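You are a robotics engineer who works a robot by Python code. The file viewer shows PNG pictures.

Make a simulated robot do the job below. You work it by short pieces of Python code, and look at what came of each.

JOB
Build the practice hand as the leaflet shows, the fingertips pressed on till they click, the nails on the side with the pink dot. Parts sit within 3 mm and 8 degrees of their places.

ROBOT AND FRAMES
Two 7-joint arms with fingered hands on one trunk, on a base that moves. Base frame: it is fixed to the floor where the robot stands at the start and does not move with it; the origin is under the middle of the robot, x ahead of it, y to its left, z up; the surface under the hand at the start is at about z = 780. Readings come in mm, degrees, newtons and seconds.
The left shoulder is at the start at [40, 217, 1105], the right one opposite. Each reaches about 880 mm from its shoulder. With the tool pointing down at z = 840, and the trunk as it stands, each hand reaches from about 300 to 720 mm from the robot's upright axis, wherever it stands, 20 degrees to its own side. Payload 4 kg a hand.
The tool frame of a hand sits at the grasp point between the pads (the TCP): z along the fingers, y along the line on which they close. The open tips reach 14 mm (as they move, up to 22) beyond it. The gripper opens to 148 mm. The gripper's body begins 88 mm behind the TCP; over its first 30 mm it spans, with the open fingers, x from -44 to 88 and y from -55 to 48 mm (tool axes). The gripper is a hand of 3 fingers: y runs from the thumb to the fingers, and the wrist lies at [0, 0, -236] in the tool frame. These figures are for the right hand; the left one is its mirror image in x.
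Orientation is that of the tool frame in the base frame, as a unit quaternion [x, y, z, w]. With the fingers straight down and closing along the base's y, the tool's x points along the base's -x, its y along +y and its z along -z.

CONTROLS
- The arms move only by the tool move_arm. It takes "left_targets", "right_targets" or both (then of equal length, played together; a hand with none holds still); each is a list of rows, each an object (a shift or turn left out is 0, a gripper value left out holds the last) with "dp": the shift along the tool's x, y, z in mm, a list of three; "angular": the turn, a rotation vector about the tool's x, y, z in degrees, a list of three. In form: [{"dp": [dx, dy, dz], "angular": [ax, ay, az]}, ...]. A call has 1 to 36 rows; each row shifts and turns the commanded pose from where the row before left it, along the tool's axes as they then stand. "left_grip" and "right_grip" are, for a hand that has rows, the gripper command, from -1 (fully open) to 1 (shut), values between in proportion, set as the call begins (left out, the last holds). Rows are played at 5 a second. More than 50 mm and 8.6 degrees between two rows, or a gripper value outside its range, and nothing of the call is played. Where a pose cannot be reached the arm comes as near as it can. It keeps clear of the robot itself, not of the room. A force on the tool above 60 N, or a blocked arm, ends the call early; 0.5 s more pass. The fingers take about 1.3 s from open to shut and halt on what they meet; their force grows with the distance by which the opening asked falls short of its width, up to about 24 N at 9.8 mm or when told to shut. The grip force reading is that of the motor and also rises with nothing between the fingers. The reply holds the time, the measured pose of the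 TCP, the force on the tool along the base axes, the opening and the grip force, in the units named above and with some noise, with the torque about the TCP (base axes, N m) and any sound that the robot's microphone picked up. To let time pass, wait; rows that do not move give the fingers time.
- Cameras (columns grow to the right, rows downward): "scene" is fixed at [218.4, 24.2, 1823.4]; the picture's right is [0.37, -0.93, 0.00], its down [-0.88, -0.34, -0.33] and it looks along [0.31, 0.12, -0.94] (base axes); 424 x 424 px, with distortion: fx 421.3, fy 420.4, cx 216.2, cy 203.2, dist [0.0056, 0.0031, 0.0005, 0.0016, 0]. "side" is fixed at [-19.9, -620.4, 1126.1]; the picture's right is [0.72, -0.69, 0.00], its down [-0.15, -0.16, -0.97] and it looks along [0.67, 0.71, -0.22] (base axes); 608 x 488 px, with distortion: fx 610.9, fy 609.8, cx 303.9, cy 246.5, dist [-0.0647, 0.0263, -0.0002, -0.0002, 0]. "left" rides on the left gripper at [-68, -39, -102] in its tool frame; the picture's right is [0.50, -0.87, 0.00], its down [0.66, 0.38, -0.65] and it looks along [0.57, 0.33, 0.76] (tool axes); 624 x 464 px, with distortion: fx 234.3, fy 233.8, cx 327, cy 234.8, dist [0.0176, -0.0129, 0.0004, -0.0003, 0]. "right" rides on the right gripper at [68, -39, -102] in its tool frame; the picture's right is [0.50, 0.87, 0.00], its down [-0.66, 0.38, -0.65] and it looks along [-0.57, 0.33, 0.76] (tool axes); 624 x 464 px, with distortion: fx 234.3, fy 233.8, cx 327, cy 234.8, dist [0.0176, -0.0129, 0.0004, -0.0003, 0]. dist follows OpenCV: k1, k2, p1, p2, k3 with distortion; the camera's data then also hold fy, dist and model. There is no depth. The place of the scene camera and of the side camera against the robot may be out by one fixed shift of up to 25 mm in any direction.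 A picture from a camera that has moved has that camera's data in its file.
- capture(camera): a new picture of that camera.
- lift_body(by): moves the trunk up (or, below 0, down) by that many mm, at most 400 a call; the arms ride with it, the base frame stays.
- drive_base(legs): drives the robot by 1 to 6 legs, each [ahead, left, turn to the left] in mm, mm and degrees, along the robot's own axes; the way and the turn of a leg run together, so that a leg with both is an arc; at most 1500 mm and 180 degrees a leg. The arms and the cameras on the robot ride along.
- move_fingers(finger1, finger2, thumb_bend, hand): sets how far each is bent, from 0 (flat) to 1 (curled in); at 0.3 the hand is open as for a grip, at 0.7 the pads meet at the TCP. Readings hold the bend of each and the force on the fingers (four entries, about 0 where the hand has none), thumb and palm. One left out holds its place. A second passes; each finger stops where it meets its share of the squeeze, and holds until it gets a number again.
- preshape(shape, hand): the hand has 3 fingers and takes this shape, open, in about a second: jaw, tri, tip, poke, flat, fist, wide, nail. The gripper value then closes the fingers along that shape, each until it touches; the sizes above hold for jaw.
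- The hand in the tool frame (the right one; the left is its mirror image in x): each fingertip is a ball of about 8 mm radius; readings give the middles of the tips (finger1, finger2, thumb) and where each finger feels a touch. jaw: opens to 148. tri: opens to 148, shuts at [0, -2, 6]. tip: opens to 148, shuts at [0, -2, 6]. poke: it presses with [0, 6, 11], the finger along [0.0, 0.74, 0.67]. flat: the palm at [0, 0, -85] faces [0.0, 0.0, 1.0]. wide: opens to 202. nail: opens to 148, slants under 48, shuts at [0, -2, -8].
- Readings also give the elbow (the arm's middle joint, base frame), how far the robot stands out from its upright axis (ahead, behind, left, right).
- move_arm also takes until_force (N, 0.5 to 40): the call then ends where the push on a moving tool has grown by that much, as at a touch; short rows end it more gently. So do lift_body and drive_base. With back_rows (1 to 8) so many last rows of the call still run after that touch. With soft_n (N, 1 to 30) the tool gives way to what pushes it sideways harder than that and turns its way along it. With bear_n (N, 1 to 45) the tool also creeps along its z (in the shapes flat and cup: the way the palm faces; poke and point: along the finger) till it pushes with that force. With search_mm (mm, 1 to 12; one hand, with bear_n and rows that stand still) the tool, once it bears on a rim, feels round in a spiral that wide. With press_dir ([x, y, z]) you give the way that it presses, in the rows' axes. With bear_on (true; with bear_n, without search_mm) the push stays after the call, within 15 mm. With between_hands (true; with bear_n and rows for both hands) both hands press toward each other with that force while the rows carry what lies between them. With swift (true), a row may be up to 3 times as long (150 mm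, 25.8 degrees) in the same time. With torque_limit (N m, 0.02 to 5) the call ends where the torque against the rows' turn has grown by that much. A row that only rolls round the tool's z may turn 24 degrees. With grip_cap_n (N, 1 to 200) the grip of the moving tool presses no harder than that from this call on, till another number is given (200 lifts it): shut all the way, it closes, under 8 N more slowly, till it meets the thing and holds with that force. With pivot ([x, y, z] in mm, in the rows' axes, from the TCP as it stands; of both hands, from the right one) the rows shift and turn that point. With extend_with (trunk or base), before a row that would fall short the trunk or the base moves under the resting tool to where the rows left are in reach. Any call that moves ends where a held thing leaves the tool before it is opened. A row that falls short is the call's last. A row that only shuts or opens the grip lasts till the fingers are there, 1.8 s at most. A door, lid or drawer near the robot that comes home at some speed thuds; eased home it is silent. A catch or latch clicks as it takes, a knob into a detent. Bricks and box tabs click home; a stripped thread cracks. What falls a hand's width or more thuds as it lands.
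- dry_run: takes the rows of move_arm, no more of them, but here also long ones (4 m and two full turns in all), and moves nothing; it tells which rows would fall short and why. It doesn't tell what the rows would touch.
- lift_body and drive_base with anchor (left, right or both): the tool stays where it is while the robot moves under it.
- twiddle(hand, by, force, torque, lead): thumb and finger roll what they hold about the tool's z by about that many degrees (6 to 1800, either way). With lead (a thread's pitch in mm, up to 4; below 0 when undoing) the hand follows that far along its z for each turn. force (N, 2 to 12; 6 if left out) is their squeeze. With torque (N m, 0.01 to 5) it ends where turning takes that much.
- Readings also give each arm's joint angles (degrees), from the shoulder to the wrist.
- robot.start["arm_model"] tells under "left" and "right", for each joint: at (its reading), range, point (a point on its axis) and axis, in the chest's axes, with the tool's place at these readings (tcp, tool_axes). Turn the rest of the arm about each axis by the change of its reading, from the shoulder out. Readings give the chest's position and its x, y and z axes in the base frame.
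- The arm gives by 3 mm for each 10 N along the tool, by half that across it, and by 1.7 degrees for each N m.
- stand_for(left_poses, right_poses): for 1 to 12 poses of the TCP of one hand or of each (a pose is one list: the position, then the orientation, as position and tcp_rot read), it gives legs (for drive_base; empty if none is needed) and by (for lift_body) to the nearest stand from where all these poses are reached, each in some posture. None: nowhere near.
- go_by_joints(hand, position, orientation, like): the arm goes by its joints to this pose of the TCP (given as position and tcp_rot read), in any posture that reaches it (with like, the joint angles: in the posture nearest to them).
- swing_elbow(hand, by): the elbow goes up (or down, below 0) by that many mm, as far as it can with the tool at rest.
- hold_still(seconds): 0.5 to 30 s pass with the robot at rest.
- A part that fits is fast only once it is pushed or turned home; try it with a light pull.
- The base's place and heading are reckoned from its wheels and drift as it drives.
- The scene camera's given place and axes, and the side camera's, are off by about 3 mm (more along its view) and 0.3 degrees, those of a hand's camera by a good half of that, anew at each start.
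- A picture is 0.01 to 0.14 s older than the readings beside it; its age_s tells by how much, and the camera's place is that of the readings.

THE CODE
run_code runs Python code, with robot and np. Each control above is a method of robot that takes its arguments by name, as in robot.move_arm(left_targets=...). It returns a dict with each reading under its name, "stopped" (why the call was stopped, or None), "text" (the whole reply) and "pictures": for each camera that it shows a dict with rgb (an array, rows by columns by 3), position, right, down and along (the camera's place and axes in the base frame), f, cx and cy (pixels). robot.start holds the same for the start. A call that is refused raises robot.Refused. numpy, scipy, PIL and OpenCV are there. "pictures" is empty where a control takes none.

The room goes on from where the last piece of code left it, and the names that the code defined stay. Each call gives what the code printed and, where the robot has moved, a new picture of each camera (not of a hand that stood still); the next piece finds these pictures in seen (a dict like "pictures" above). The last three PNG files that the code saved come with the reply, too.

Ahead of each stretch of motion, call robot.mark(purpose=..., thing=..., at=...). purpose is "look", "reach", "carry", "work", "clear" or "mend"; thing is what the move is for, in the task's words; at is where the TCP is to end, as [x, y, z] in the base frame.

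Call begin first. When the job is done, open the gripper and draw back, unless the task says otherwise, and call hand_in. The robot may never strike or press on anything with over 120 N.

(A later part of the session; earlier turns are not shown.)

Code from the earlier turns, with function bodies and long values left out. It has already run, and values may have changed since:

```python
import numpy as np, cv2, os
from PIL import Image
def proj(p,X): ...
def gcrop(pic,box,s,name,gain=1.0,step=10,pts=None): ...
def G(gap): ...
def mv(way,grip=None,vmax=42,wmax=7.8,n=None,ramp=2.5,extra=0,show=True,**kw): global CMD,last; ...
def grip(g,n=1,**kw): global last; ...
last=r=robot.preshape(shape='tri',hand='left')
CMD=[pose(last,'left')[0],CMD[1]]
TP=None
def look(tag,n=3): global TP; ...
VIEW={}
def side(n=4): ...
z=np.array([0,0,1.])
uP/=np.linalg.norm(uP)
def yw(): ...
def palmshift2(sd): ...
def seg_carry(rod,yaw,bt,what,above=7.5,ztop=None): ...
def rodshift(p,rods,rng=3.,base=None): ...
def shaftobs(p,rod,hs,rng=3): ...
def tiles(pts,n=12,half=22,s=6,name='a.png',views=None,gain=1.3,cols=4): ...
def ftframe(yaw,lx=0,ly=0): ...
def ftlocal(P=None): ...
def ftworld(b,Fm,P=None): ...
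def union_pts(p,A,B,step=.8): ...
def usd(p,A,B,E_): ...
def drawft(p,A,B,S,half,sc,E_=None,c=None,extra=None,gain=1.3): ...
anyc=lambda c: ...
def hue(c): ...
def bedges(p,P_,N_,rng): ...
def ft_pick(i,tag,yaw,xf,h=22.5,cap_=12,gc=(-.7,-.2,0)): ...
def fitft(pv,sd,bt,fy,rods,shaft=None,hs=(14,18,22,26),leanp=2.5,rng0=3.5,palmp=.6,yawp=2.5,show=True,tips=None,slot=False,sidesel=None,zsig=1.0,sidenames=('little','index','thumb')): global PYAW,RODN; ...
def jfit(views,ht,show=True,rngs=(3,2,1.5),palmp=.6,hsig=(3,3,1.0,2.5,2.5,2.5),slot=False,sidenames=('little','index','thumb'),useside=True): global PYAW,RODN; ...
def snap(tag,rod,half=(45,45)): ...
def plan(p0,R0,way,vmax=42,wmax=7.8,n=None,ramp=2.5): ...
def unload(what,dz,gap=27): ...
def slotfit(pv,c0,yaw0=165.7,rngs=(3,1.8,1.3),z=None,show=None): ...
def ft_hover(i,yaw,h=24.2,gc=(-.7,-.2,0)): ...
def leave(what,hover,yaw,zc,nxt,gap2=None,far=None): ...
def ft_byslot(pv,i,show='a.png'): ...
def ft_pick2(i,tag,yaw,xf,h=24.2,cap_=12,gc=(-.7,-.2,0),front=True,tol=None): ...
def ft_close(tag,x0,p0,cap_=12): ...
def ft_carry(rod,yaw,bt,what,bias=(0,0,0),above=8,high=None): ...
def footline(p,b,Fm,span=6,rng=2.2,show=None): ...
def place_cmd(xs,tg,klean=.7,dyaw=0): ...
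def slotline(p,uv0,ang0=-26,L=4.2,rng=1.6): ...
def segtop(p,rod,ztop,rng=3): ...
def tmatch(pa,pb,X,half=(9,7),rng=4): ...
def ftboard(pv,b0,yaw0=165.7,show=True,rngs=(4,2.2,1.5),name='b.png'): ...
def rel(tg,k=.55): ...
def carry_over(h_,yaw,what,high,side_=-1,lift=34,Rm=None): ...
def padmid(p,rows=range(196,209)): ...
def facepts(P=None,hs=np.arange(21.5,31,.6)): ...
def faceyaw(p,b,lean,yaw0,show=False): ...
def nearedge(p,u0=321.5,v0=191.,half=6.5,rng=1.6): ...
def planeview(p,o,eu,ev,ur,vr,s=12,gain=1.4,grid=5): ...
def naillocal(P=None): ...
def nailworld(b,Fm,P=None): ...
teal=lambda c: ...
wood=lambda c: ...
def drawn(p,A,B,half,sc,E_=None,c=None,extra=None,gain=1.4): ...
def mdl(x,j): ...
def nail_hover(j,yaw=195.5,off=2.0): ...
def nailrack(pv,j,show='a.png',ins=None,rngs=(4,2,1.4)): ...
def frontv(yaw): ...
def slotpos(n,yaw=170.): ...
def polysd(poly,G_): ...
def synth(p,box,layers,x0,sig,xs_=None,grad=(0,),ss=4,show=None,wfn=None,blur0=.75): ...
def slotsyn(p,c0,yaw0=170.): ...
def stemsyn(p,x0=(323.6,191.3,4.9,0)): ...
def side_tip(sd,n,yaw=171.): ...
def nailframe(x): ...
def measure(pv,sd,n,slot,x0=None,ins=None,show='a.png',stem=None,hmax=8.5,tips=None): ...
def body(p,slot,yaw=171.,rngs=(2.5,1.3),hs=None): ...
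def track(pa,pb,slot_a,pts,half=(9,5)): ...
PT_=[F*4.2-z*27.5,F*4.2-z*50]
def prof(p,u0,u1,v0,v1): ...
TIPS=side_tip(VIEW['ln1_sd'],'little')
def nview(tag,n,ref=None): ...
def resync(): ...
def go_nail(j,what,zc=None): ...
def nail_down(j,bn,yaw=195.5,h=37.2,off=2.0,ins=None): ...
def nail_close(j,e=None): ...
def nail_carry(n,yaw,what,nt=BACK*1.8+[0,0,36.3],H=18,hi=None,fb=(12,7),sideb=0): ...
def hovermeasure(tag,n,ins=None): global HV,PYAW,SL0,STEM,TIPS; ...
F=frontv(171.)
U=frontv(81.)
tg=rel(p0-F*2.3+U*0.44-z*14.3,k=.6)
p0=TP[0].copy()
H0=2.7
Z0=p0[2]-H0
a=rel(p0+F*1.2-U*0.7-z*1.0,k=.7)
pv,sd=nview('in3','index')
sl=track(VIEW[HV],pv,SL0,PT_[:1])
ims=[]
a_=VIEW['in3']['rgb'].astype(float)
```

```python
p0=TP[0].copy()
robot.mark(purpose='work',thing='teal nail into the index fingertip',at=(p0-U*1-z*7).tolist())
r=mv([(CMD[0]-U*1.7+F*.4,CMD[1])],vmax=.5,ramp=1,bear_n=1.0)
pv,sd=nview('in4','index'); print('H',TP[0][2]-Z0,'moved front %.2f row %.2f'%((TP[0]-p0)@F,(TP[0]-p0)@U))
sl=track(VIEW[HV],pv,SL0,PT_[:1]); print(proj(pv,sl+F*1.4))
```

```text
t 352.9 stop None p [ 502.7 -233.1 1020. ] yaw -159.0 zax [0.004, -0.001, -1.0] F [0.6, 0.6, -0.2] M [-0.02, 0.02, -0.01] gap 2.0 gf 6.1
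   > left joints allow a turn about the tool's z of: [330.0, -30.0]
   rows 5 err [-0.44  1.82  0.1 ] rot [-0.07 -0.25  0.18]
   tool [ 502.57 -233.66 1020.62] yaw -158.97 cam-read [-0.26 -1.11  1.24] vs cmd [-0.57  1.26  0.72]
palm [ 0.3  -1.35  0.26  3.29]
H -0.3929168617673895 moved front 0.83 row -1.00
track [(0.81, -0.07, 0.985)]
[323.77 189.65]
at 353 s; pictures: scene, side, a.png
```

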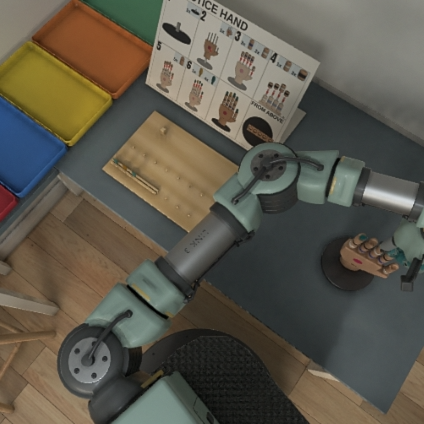

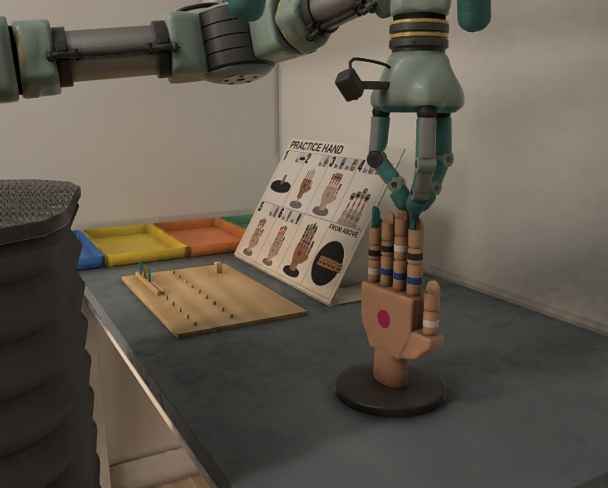

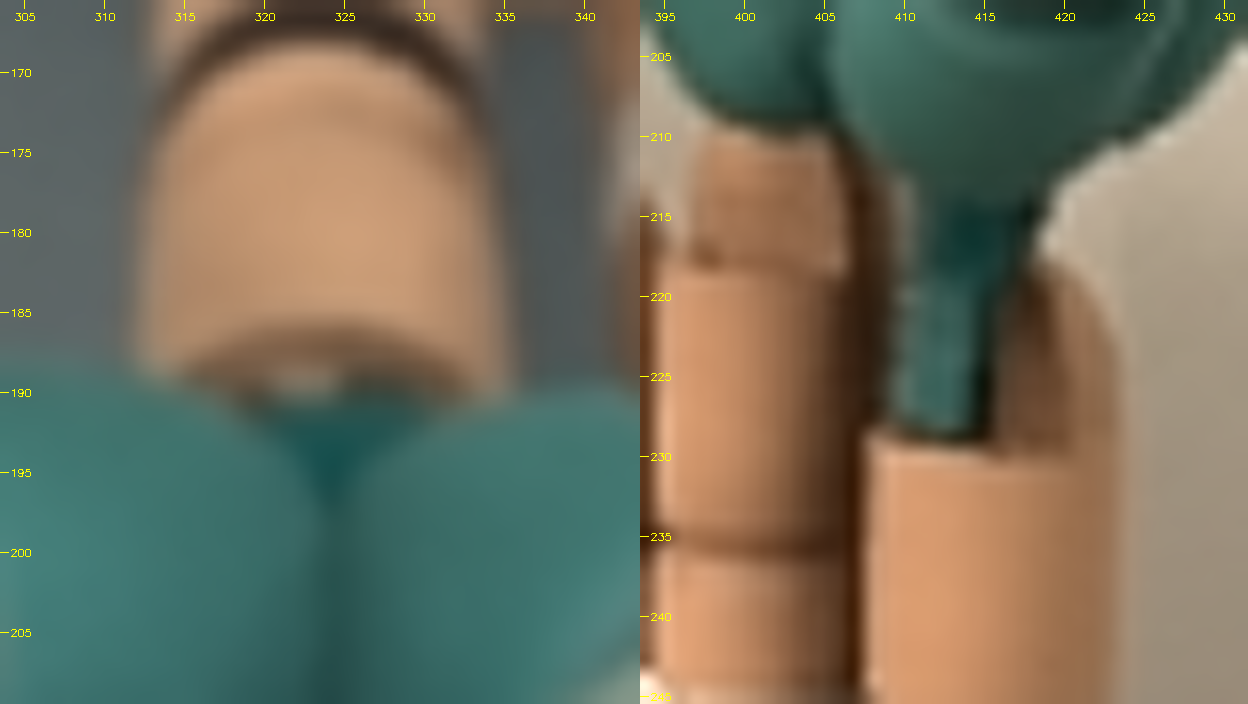

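```python
ims=[gcrop(VIEW[t],(312,180,336,198),24,'tmp.jpg',2.0,step=2) for t in('in3','in4')]
ims2=[gcrop(VIEW[t+'_sd'],(402,216,426,234),24,'tmp.jpg',1.8,step=2) for t in('in3','in4')]
Image.fromarray(np.vstack([np.hstack(ims),np.hstack(ims2)])).save('a.png')
a_=VIEW['in4']['rgb'].astype(float)
print(np.round(a_[185:195,314:334,0]).astype(int)); print(np.round(a_[185:195,314:334,1]-a_[185:195,314:334,0]).astype(int))
print(last['left_fingertips'],last['left_finger forces'])
print([k for k in VIEW if k.startswith('li') or k.startswith('ln')])
```

```text
[[110 115 118 119 119 119 120 120 120 120 121 122 123 126 128 129 126 122 117 110]
 [111 116 117 116 112 108 103 101 100  98  97  96  98 104 109 117 119 119 116 110]
 [110 112 110 104  97  92  89  87  86  83  81  78  80  84  87  94 102 109 111 108]
 [101  98  91  86  83  82  83  84  85  83  79  74  71  72  73  76  81  88  97 103]
 [ 81  77  71  72  73  73  76  83  87  86  80  65  55  55  57  61  67  72  81  92]
 [ 62  62  63  65  63  58  58  66  70  69  63  48  40  40  42  48  57  62  69  79]
 [ 49  51  55  57  55  48  43  43  43  43  40  34  32  32  34  38  46  55  62  66]
 [ 44  46  48  50  50  45  37  31  28  26  25  25  25  26  28  33  41  51  54  54]
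 [ 43  43  44  45  45  43  38  31  24  20  19  19  21  24  29  36  43  47  48  47]
 [ 42  43  42  42  43  42  40  35  27  19  16  17  22  29  36  40  43  44  44  44]]
[[-21 -24 -26 -26 -26 -26 -26 -26 -26 -25 -26 -27 -26 -26 -28 -29 -28 -28 -26 -23]
 [-21 -25 -25 -25 -24 -24 -23 -23 -23 -22 -22 -23 -23 -23 -24 -26 -26 -26 -26 -24]
 [-20 -22 -23 -22 -22 -21 -20 -21 -21 -20 -20 -18 -19 -19 -20 -22 -23 -24 -25 -23]
 [-13 -17 -18 -19 -19 -18 -18 -17 -17 -17 -16 -15 -14 -14 -16 -17 -18 -20 -21 -21]
 [  0  -5  -8 -12 -14 -14 -13 -12 -11 -11  -9  -8  -6  -6  -8  -9 -12 -15 -16 -16]
 [ 14  10   5   0  -4  -6  -4  -2   0   2   4   6   8   8   6   2  -2  -6  -8  -7]
 [ 27  24  20  15   9   6   8  13  16  17  19  20  21  22  19  16  12   7   6   8]
 [ 33  31  29  25  21  19  20  24  27  30  31  31  31  29  29  26  22  19  20  21]
 [ 34  34  33  31  29  27  28  30  33  35  36  36  35  33  31  30  28  27  28  30]
 [ 35  34  35  34  32  32  31  32  34  36  37  36  35  33  31  31  31  31  32  33]]
[[-7.5, 3.8, 6.8], [8.2, 5.1, 4.6], [0.2, -6.9, 4.7]] [4.6, 5.8, 0.0, 0.0, 5.0, 0.0]
['lit1', 'lit2', 'little_in', 'ln1', 'ln1_sd', 'ln2', 'ln2_sd', 'ln3', 'ln3_sd', 'ln4', 'ln4_sd', 'ln5', 'ln5_sd', 'ln6', 'ln6_sd', 'ln7', 'ln7_sd', 'ln8', 'ln8_sd']
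at 353 s; pictures: a.png
```

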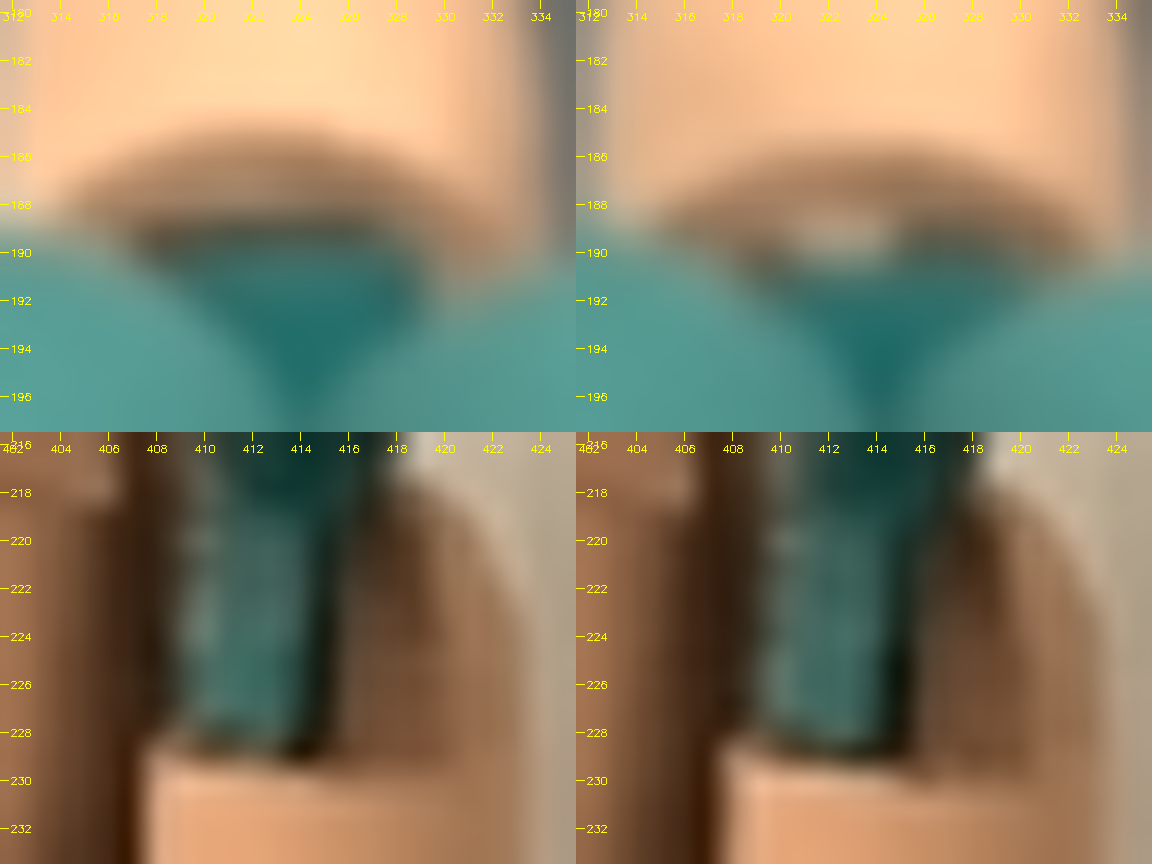

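```python
p0=TP[0].copy()
robot.mark(purpose='mend',thing='teal nail into the index fingertip',at=(p0+z*.8).tolist())
r=mv([(CMD[0]+z*.8,CMD[1])],vmax=1,ramp=1)
pv,sd=nview('in5','index'); print('H',TP[0][2]-Z0,'moved front %.2f row %.2f'%((TP[0]-p0)@F,(TP[0]-p0)@U))
sl=track(VIEW[HV],pv,SL0,PT_[:1]); print(proj(pv,sl+F*1.4))
def two(ts,n='index'):
    c=proj(VIEW[ts[0]+'_sd'],slotpos(n)).astype(int)
    ims=[gcrop(VIEW[t],(312,180,336,198),24,'tmp.jpg',2.0,step=2) for t in ts]
    ims2=[gcrop(VIEW[t+'_sd'],(c[0]-11,c[1]-13,c[0]+13,c[1]+5),24,'tmp.jpg',1.8,step=2) for t in ts]
    Image.fromarray(np.vstack([np.hstack(ims),np.hstack(ims2)])).save('a.png')
two(('in4','in5'))
```

```text
t 353.8 stop None p [ 502.8 -233.8 1020.6] yaw -159.0 zax [0.004, -0.001, -1.0] F [0.4, -0.5, 0.3] M [0.0, -0.01, 0.04] gap 2.0 gf 6.3
   > left joints allow a turn about the tool's z of: [330.0, -30.0]
   rows 2 err [-0.34  1.12 -0.1 ] rot [-0.07 -0.25  0.18]
   tool [ 502.91 -234.   1020.99] yaw -158.99 cam-read [ 0.23 -0.4   0.78] vs cmd [-0.23  0.92  0.29]
palm [ 0.29 -1.33  0.25  3.05]
H -0.02315992685475976 moved front -0.39 row -0.29
track [(0.72, 0.23, 0.985)]
[324.68 188.98]
at 354 s; pictures: scene, side, a.png
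```

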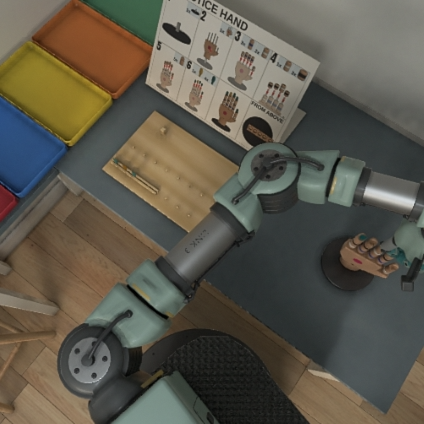

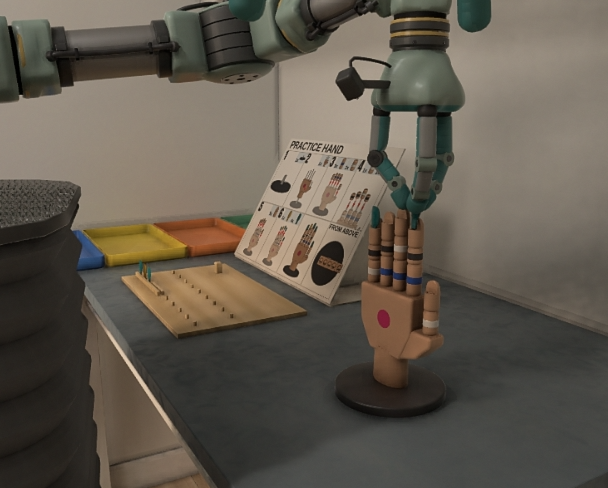

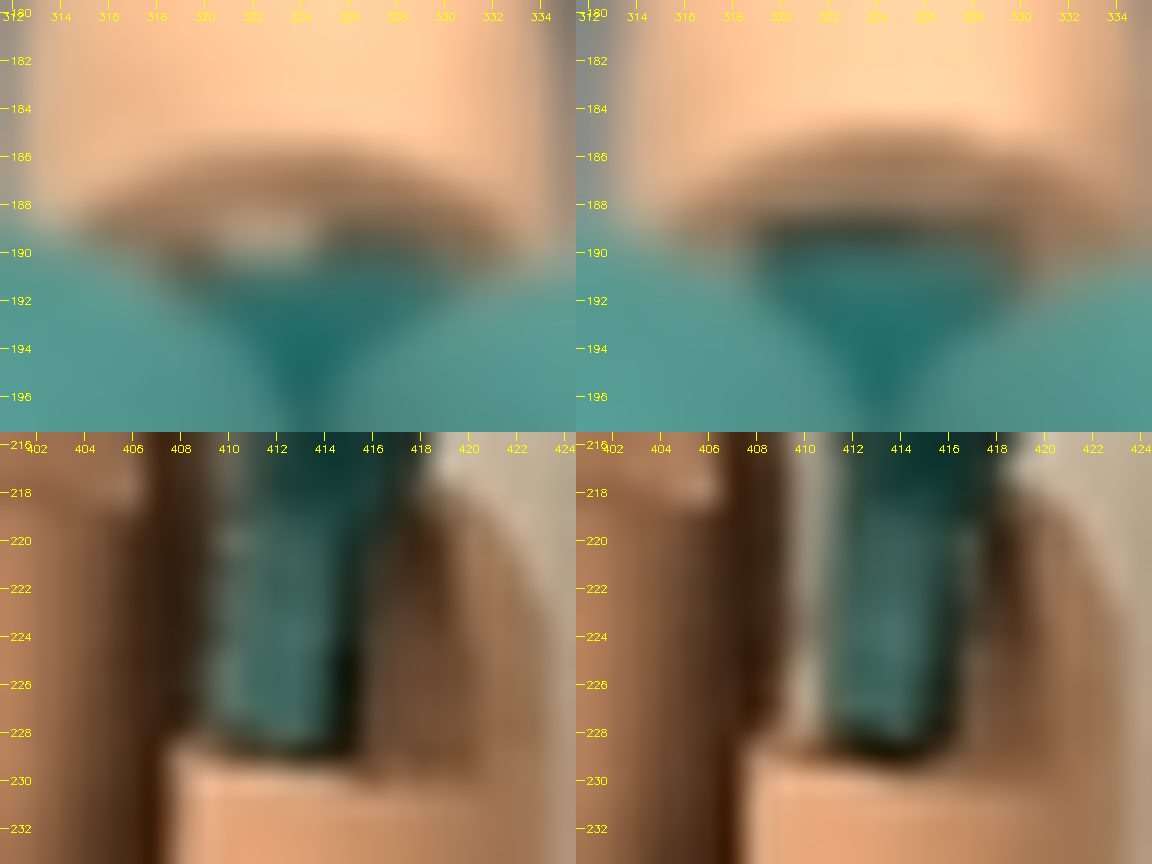

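```python
p0=TP[0].copy()
robot.mark(purpose='work',thing='teal nail into the index fingertip',at=(p0-z*8).tolist())
r=mv([(CMD[0]-z*10,CMD[1])],vmax=1.5,ramp=1,until_force=2.5)
pv,sd=nview('in6','index'); print('H',TP[0][2]-Z0,'moved front %.2f row %.2f'%((TP[0]-p0)@F,(TP[0]-p0)@U)); print(r['left_fingertips'],r['left_finger forces'],r['left_touch'])
```

```text
t 355.7 stop None p [ 502.3 -234.2 1011.7] yaw -159.0 zax [0.004, -0.001, -1.0] F [-0.3, -0.1, 2.7] M [-0.03, -0.02, 0.0] gap 2.0 gf 6.2
   > left joints allow a turn about the tool's z of: [340.0, -30.0]
   rows 8 err [-0.84  0.72  1.  ] rot [-0.07 -0.25  0.18]
   tool [ 502.05 -234.31 1012.67] yaw -158.98 cam-read [-0.5  -0.22  1.94] vs cmd [-1.09  0.6   1.97]
palm [ 0.3  -1.32  0.25  3.49]
H -8.34356975825915 moved front 0.80 row -0.44
[[-7.5, 3.8, 6.8], [8.2, 5.1, 4.6], [0.2, -6.9, 4.7]] [4.7, 8.1, 0.0, 0.0, 5.3, 0.1] [[-2.4, 2.4, 6.3], [3.6, 2.5, 7.4], [0.2, -2.5, 6.2]]
at 356 s; pictures: scene, left, side, a.png
```

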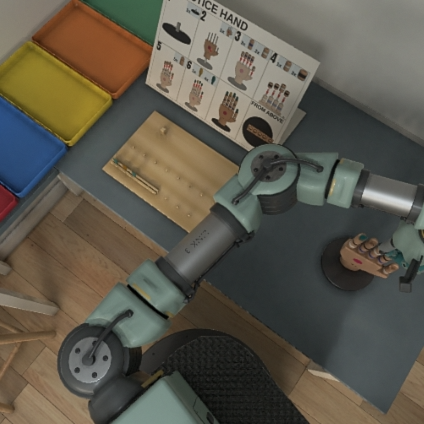

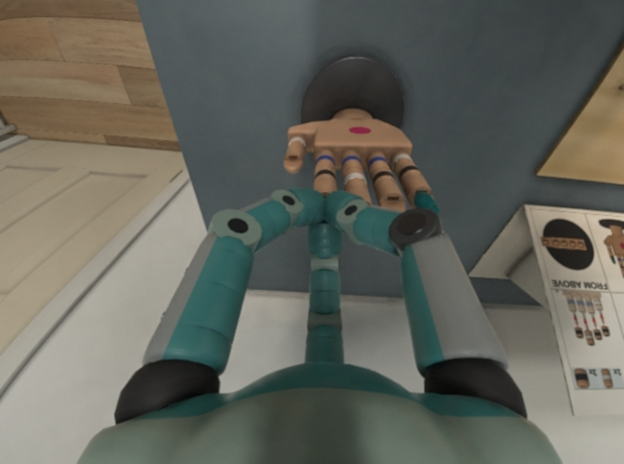

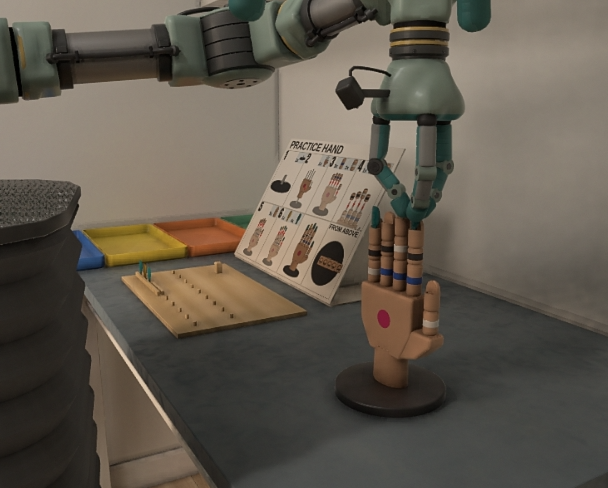

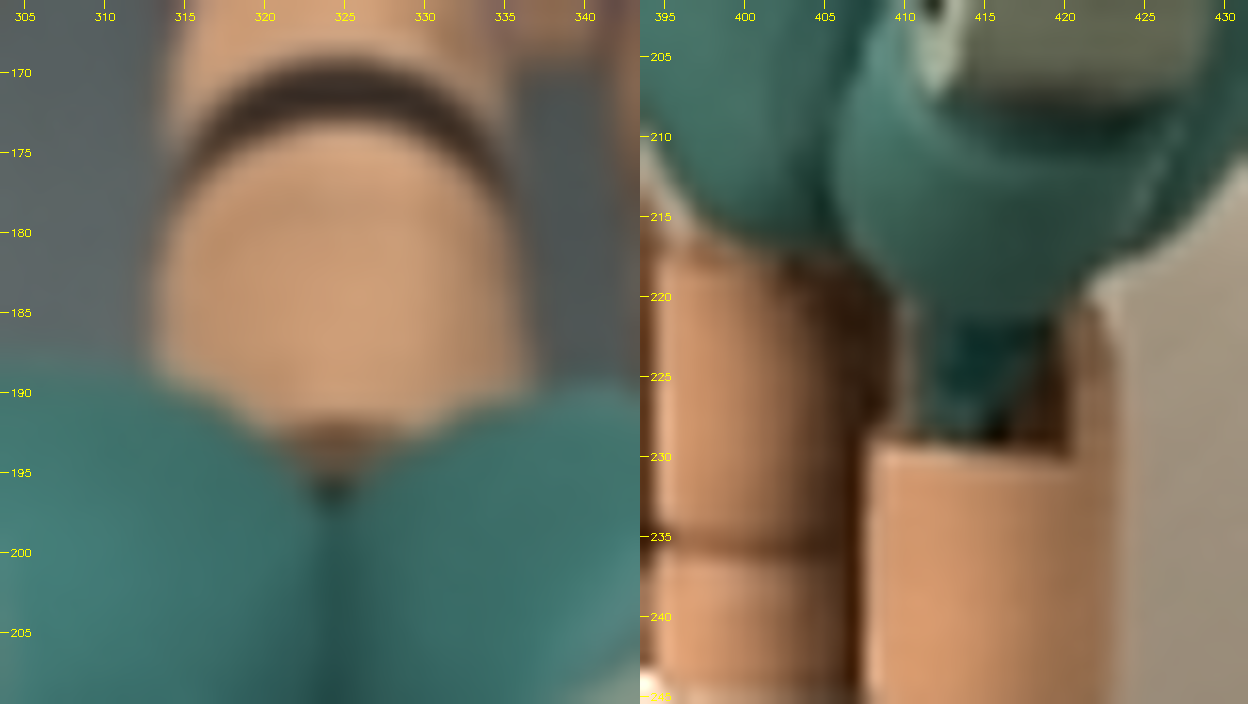

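```python
robot.mark(purpose='clear',thing='teal nail on the index finger',at=(TP[0]+z*24).tolist())
r=grip(G(21))
pv,sd=nview('in7','index')
c=proj(sd,slotpos('index')).astype(int)
gcrop(sd,(c[0]-45,c[1]-40,c[0]+25,c[1]+15),14,'b.png',1.6,step=5);
```

```text
t 356.9 stop None p [ 502.  -234.3 1011.7] yaw -159.0 zax [0.004, -0.001, -1.0] F [0.2, 0.2, -0.3] M [-0.02, -0.02, -0.01] gap 22.6 gf 0.2
   > left joints allow a turn about the tool's z of: [340.0, -30.0]
   tips [[-15.6, 8.4, 5.6], [17.8, 10.5, 5.9], [0.3, -18.4, 5.9]] ff [0.0, 0.0, 0.1, 0.0, 0.0, 0.0]
   tool [ 502.4  -234.66 1011.67] yaw -158.98 cam-read [ 0.79 -0.72 -0.06] vs cmd [-0.74  0.26  0.97]
palm [ 0.16 -0.84  0.13  1.38]
at 357 s; pictures: scene, left, side, a.png, b.png
```

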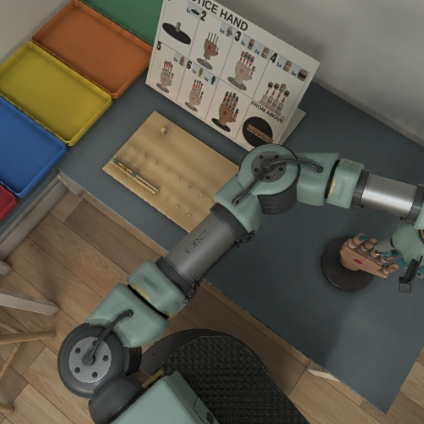

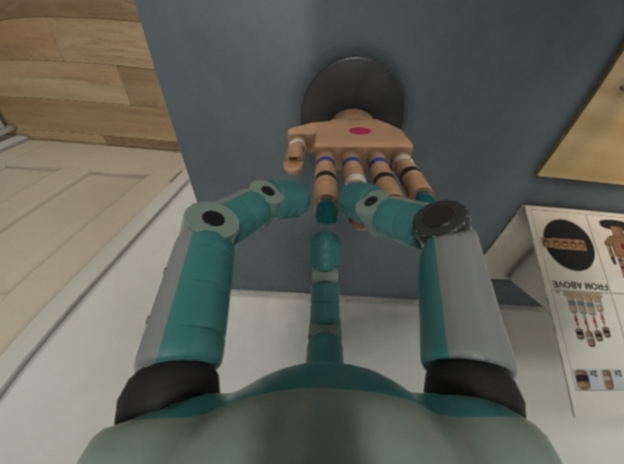

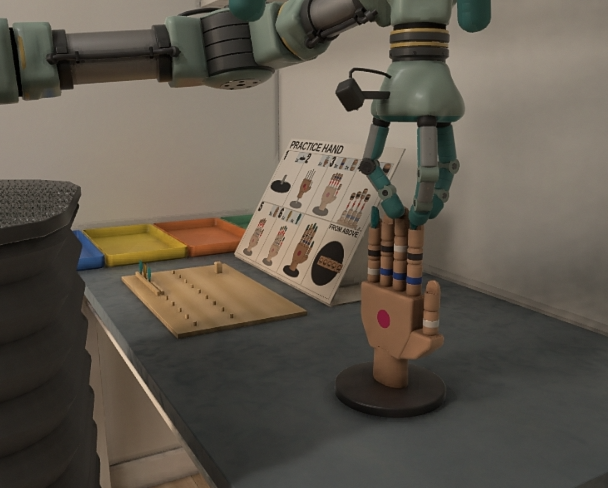

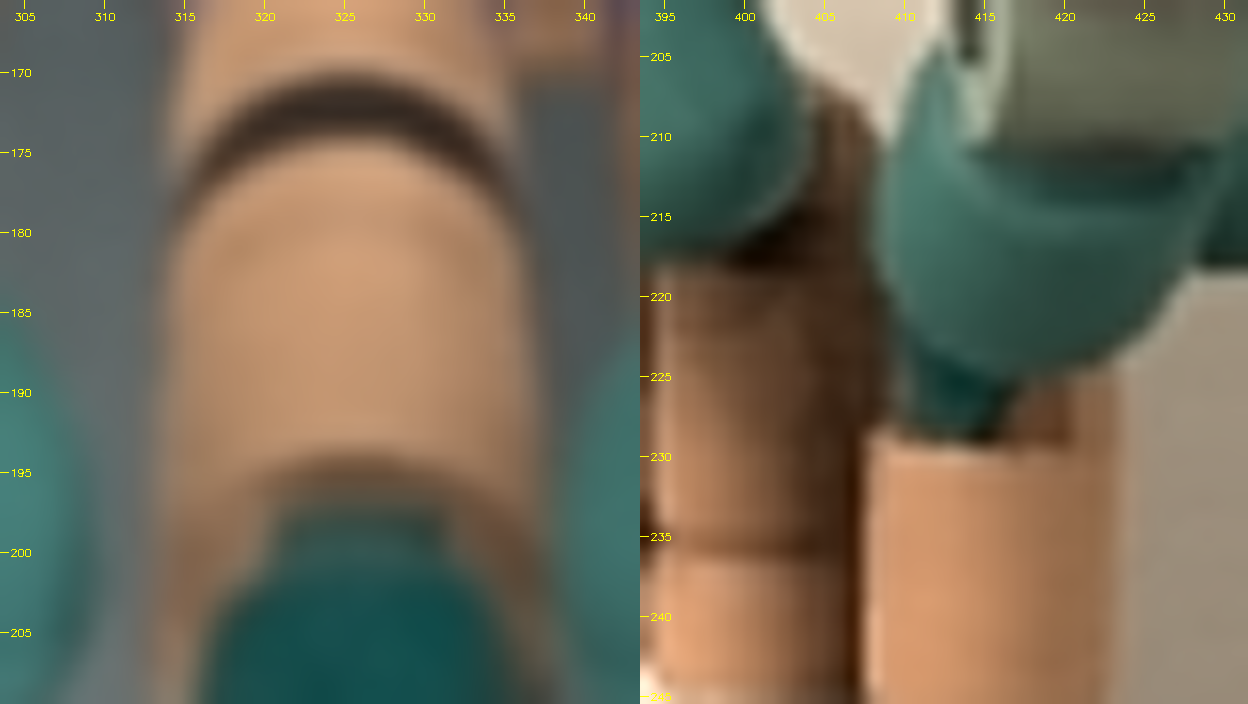

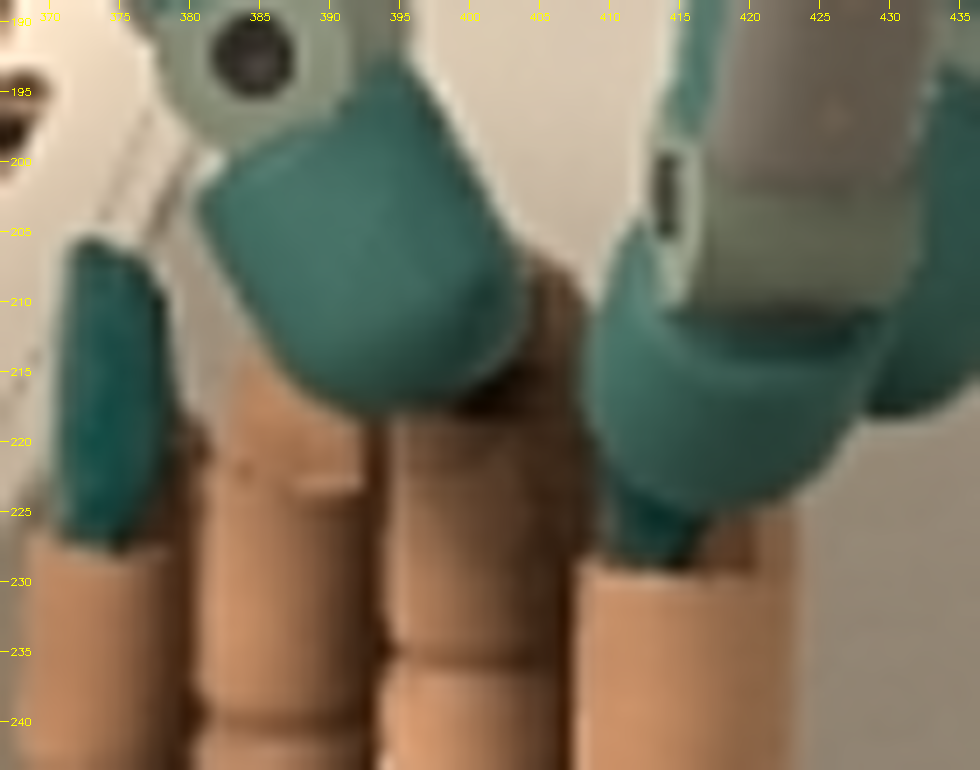

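```python
r=go_nail(2,'teal nail for the thumb',zc=1040)
pv=look('n2_hover',8); bn=nailrack(pv,2)
sd=side(12); print('palm',palmshift2(sd)[1]); c=proj(sd,slotpos('middle')).astype(int)
pts=[proj(sd,slotpos(n)+z*h) for n in('little','index') for h in(0,25.5)]
gcrop(sd,(c[0]-35,c[1]-25,c[0]+35,c[1]+25),14,'b.png',1.6,step=5,pts=np.array(pts));
```

```text
t 361.9 stop None p [523.5 378.5 847.8] yaw -164.4 zax [0.006, -0.001, -1.0] F [0.0, -0.4, 0.7] M [0.0, -0.03, 0.01] gap 21.8 gf 0.0
   > left joints allow a turn about the tool's z of: [290.0, -50.0]
   rows 19 err [ 1.61 -2.15  0.3 ] rot [-0.07 -0.36  0.13]
   tool [522.95 378.37 848.17] yaw -164.31 cam-read [-1.11 -0.26  0.74] vs cmd [ 1.05 -2.28  0.67]
nail 2 shift u,n [0.33 1.07] n 50 cost 7.9
palm [ 0.17 -0.85  0.13  1.22]
at 362 s; pictures: scene, left, side, a.png, b.png
```

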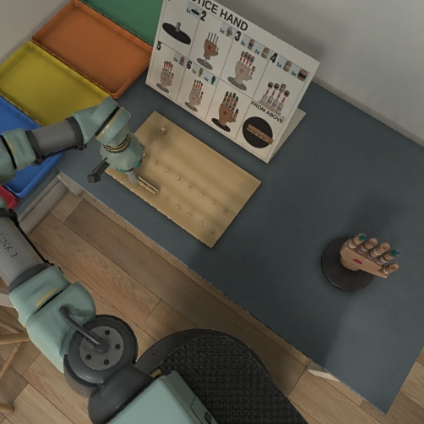

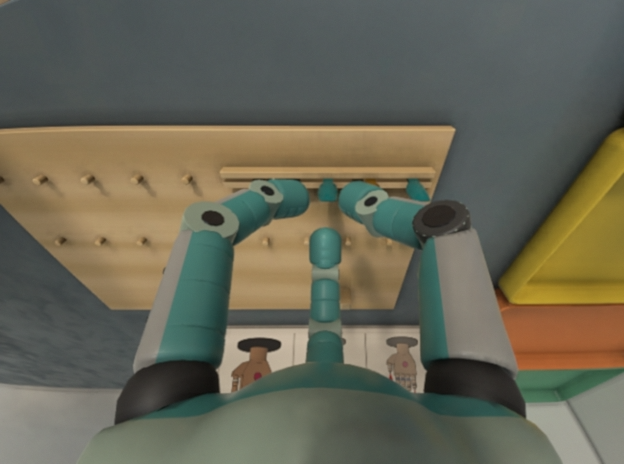

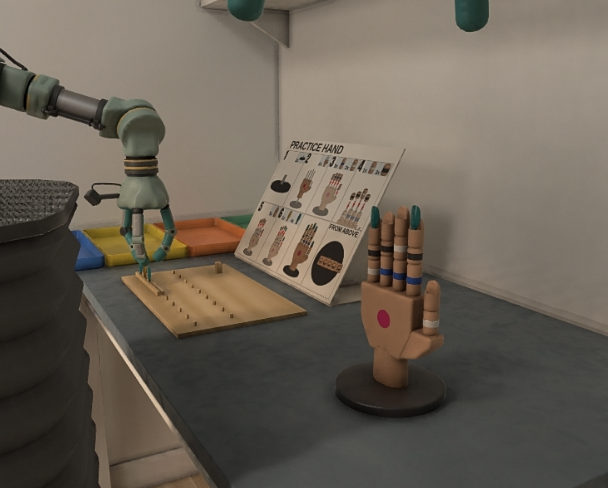

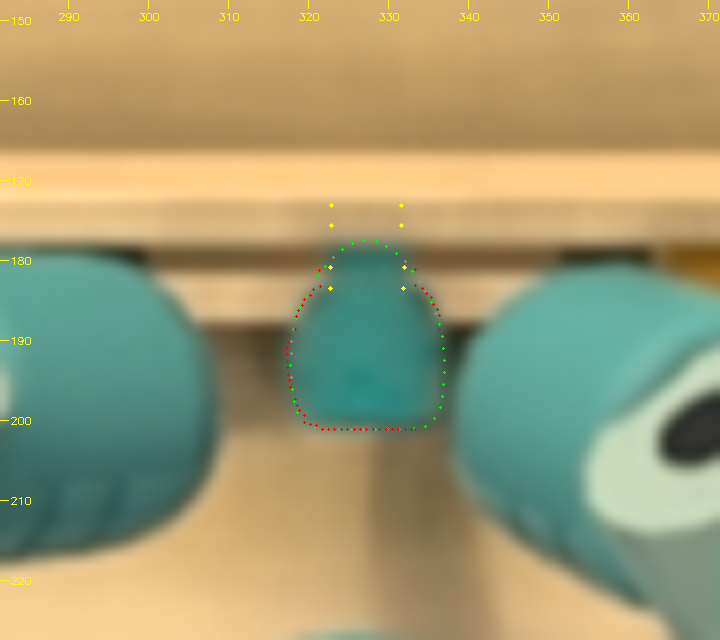

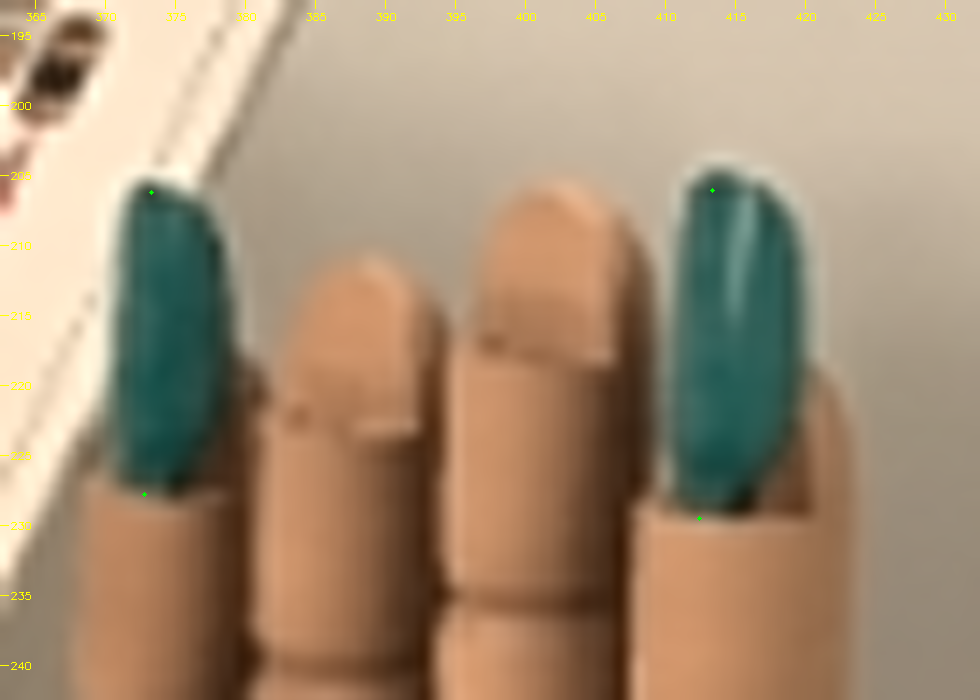

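```python
robot.mark(purpose='reach',thing='teal nail for the thumb',at=(bn+[0,0,37.2]).tolist())
b,e=nail_down(2,bn); print(e)
```

```text
t 364.0 stop None p [522.1 383.4 824.5] yaw -164.5 zax [0.004, 0.001, -1.0] F [0.0, 0.3, -0.5] M [-0.02, -0.03, -0.01] gap 21.8 gf 0.2
   > left joints allow a turn about the tool's z of: [290.0, -50.0]
   rows 8 err [-0.18  1.11  0.57] rot [ 0.03 -0.23  0.01]
   tool [521.63 382.92 824.14] yaw -164.44 cam-read [-0.93 -0.96 -0.71] vs cmd [-0.64  0.63  0.21]
nail 2 shift u,n [ 0.9  -0.54] n 60 cost 23.1
nail rel. TCP: along row -1.23 back 2.28 down 36.94
[-1.53  0.08 -0.36]
at 364 s; pictures: scene, left, side, a.png
```

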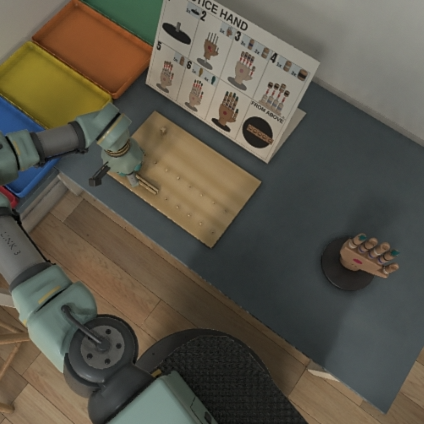

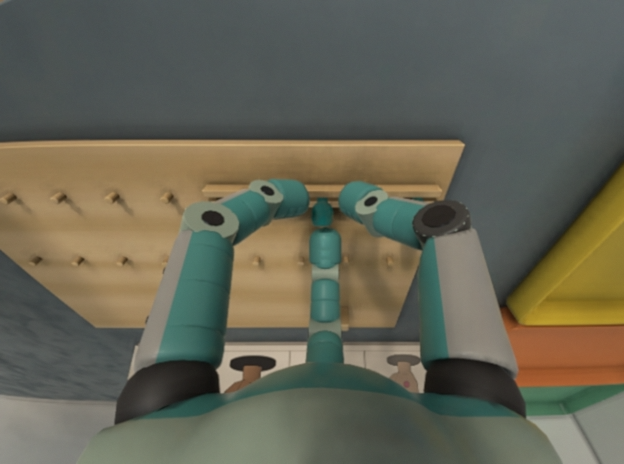

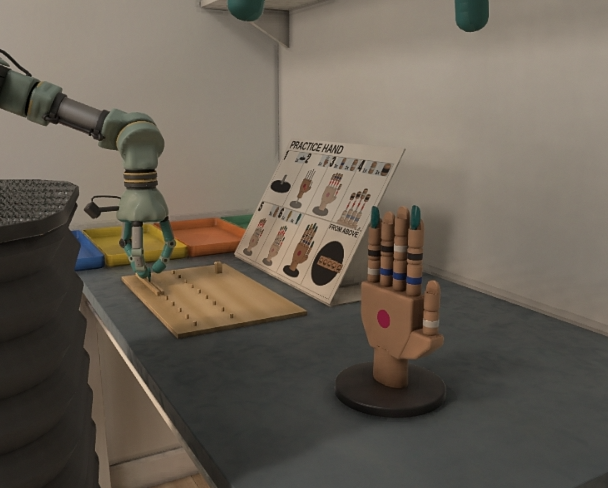

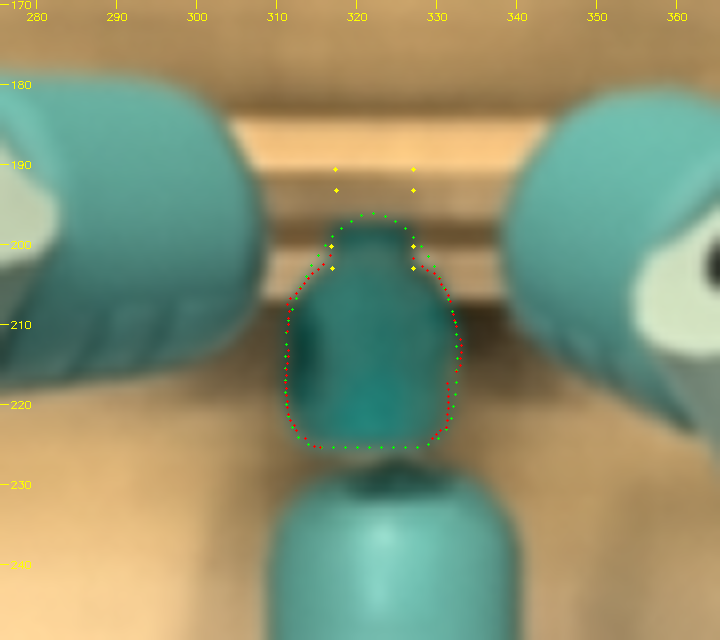

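```python
r=nail_close(2,np.array([-1.2,0.0,-0.2]))
```

```text
t 366.3 stop None p [522.  381.9 824.3] yaw -164.5 zax [0.004, 0.001, -1.0] F [0.0, -0.4, -0.8] M [-0.04, 0.01, 0.04] gap 2.3 gf 5.8
   > left joints allow a turn about the tool's z of: [290.0, -50.0]
   rows 6 err [0.02 0.77 0.17] rot [ 0.03 -0.23  0.01]
[[-5.4, 4.4, 6.5], [8.8, 5.1, 4.9], [0.5, -7.6, 5.6]] [5.6, 5.1, 0.1, 0.0, 5.0, 0.0]
[[-0.5, 1.4, 5.7], [3.8, 1.9, 6.0], [0.9, -2.2, 5.6]]
   tool [522.22 381.97 825.07] yaw -164.38 cam-read [0.45 0.14 1.54] vs cmd [0.25 0.84 0.94]
at 366 s; pictures: scene, left, side, a.png
```

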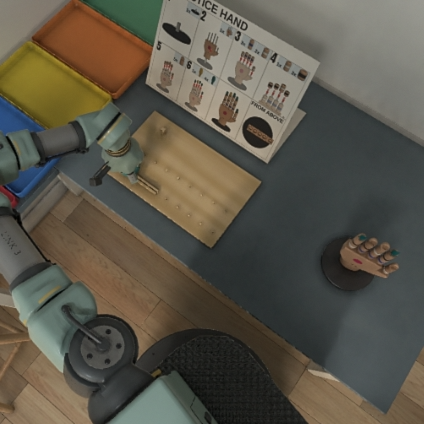

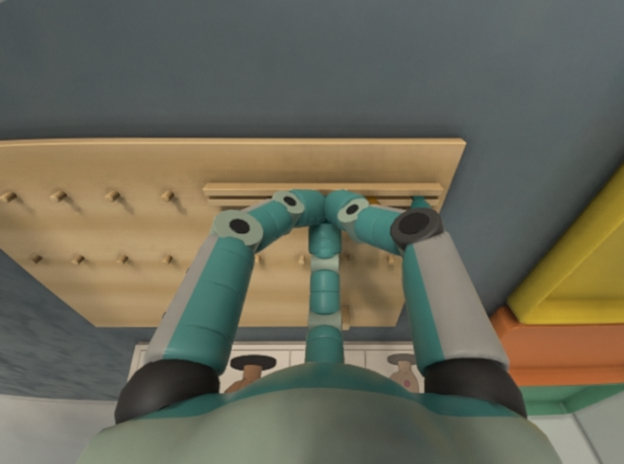

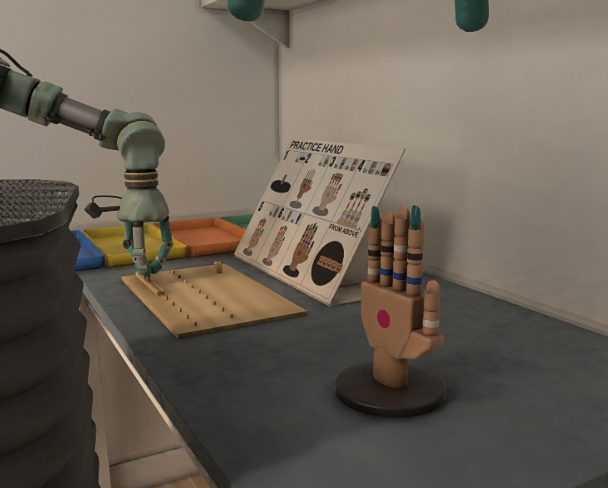

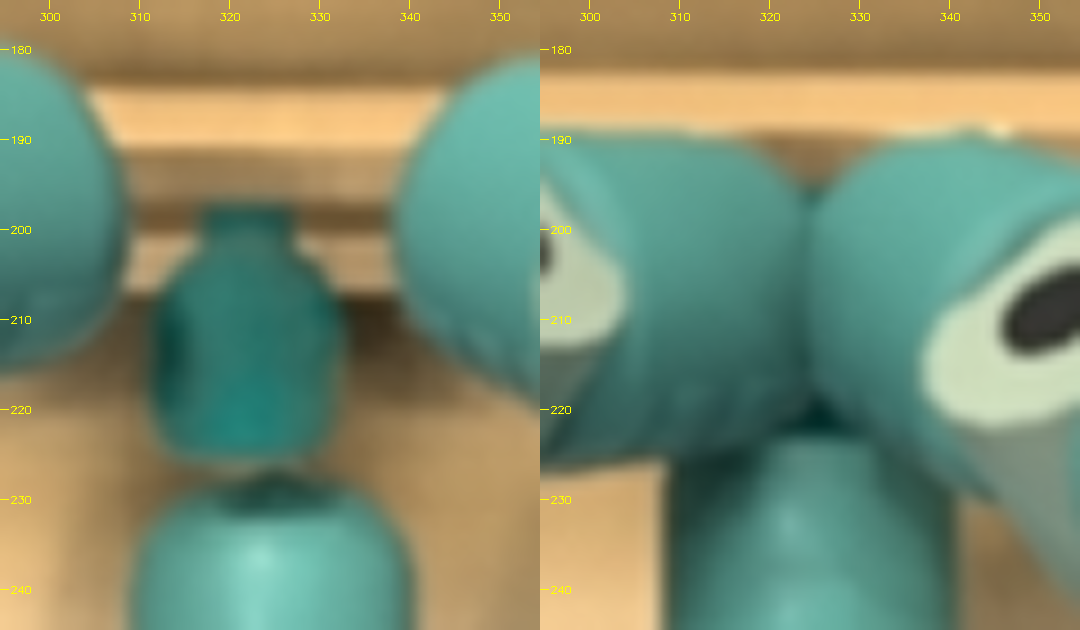

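```python
d=slotpos('index')-slotpos('thumb'); print('index from thumb: row %.2f front %.2f up %.2f'%(d@U,d@F,d[2]), slotpos('thumb'), uP)
for t in('in1','in2','in4','in7'):
    x_,rms,im=slotsyn(VIEW[t],slotpos('thumb')); dd=np.r_[x_[:2],0]-slotpos('thumb'); print(t,'front %.2f row %.2f'%(dd@F,dd@U),x_[2:],rms)
print([k for k in VIEW if 'th' in k])
gcrop(VIEW['in4'],(275,115,345,185),12,'a.png',1.4,step=10)
gcrop(VIEW['in4'],(320,170,460,260),8,'b.png',1.4,step=10);
```

```text
index from thumb: row 27.61 front 0.14 up 64.00 [ 499.45 -260.42  920.2 ] [0.15 0.99 0.  ]
in1 front -0.53 row -1.49 [170.75   7.47   2.03   0.73] 4.023658553282798
in2 front -0.37 row -0.52 [170.5    7.32   1.85   0.82] 4.255751233609729
in4 front -0.30 row -1.52 [174.34   7.46   3.54   0.74] 4.488005987307521
in7 front -0.63 row -1.32 [169.57   7.5    2.65   0.82] 4.5917824264215445
['th1', 'th2', 'thumb_in']
at 366 s; pictures: a.png, b.png
```

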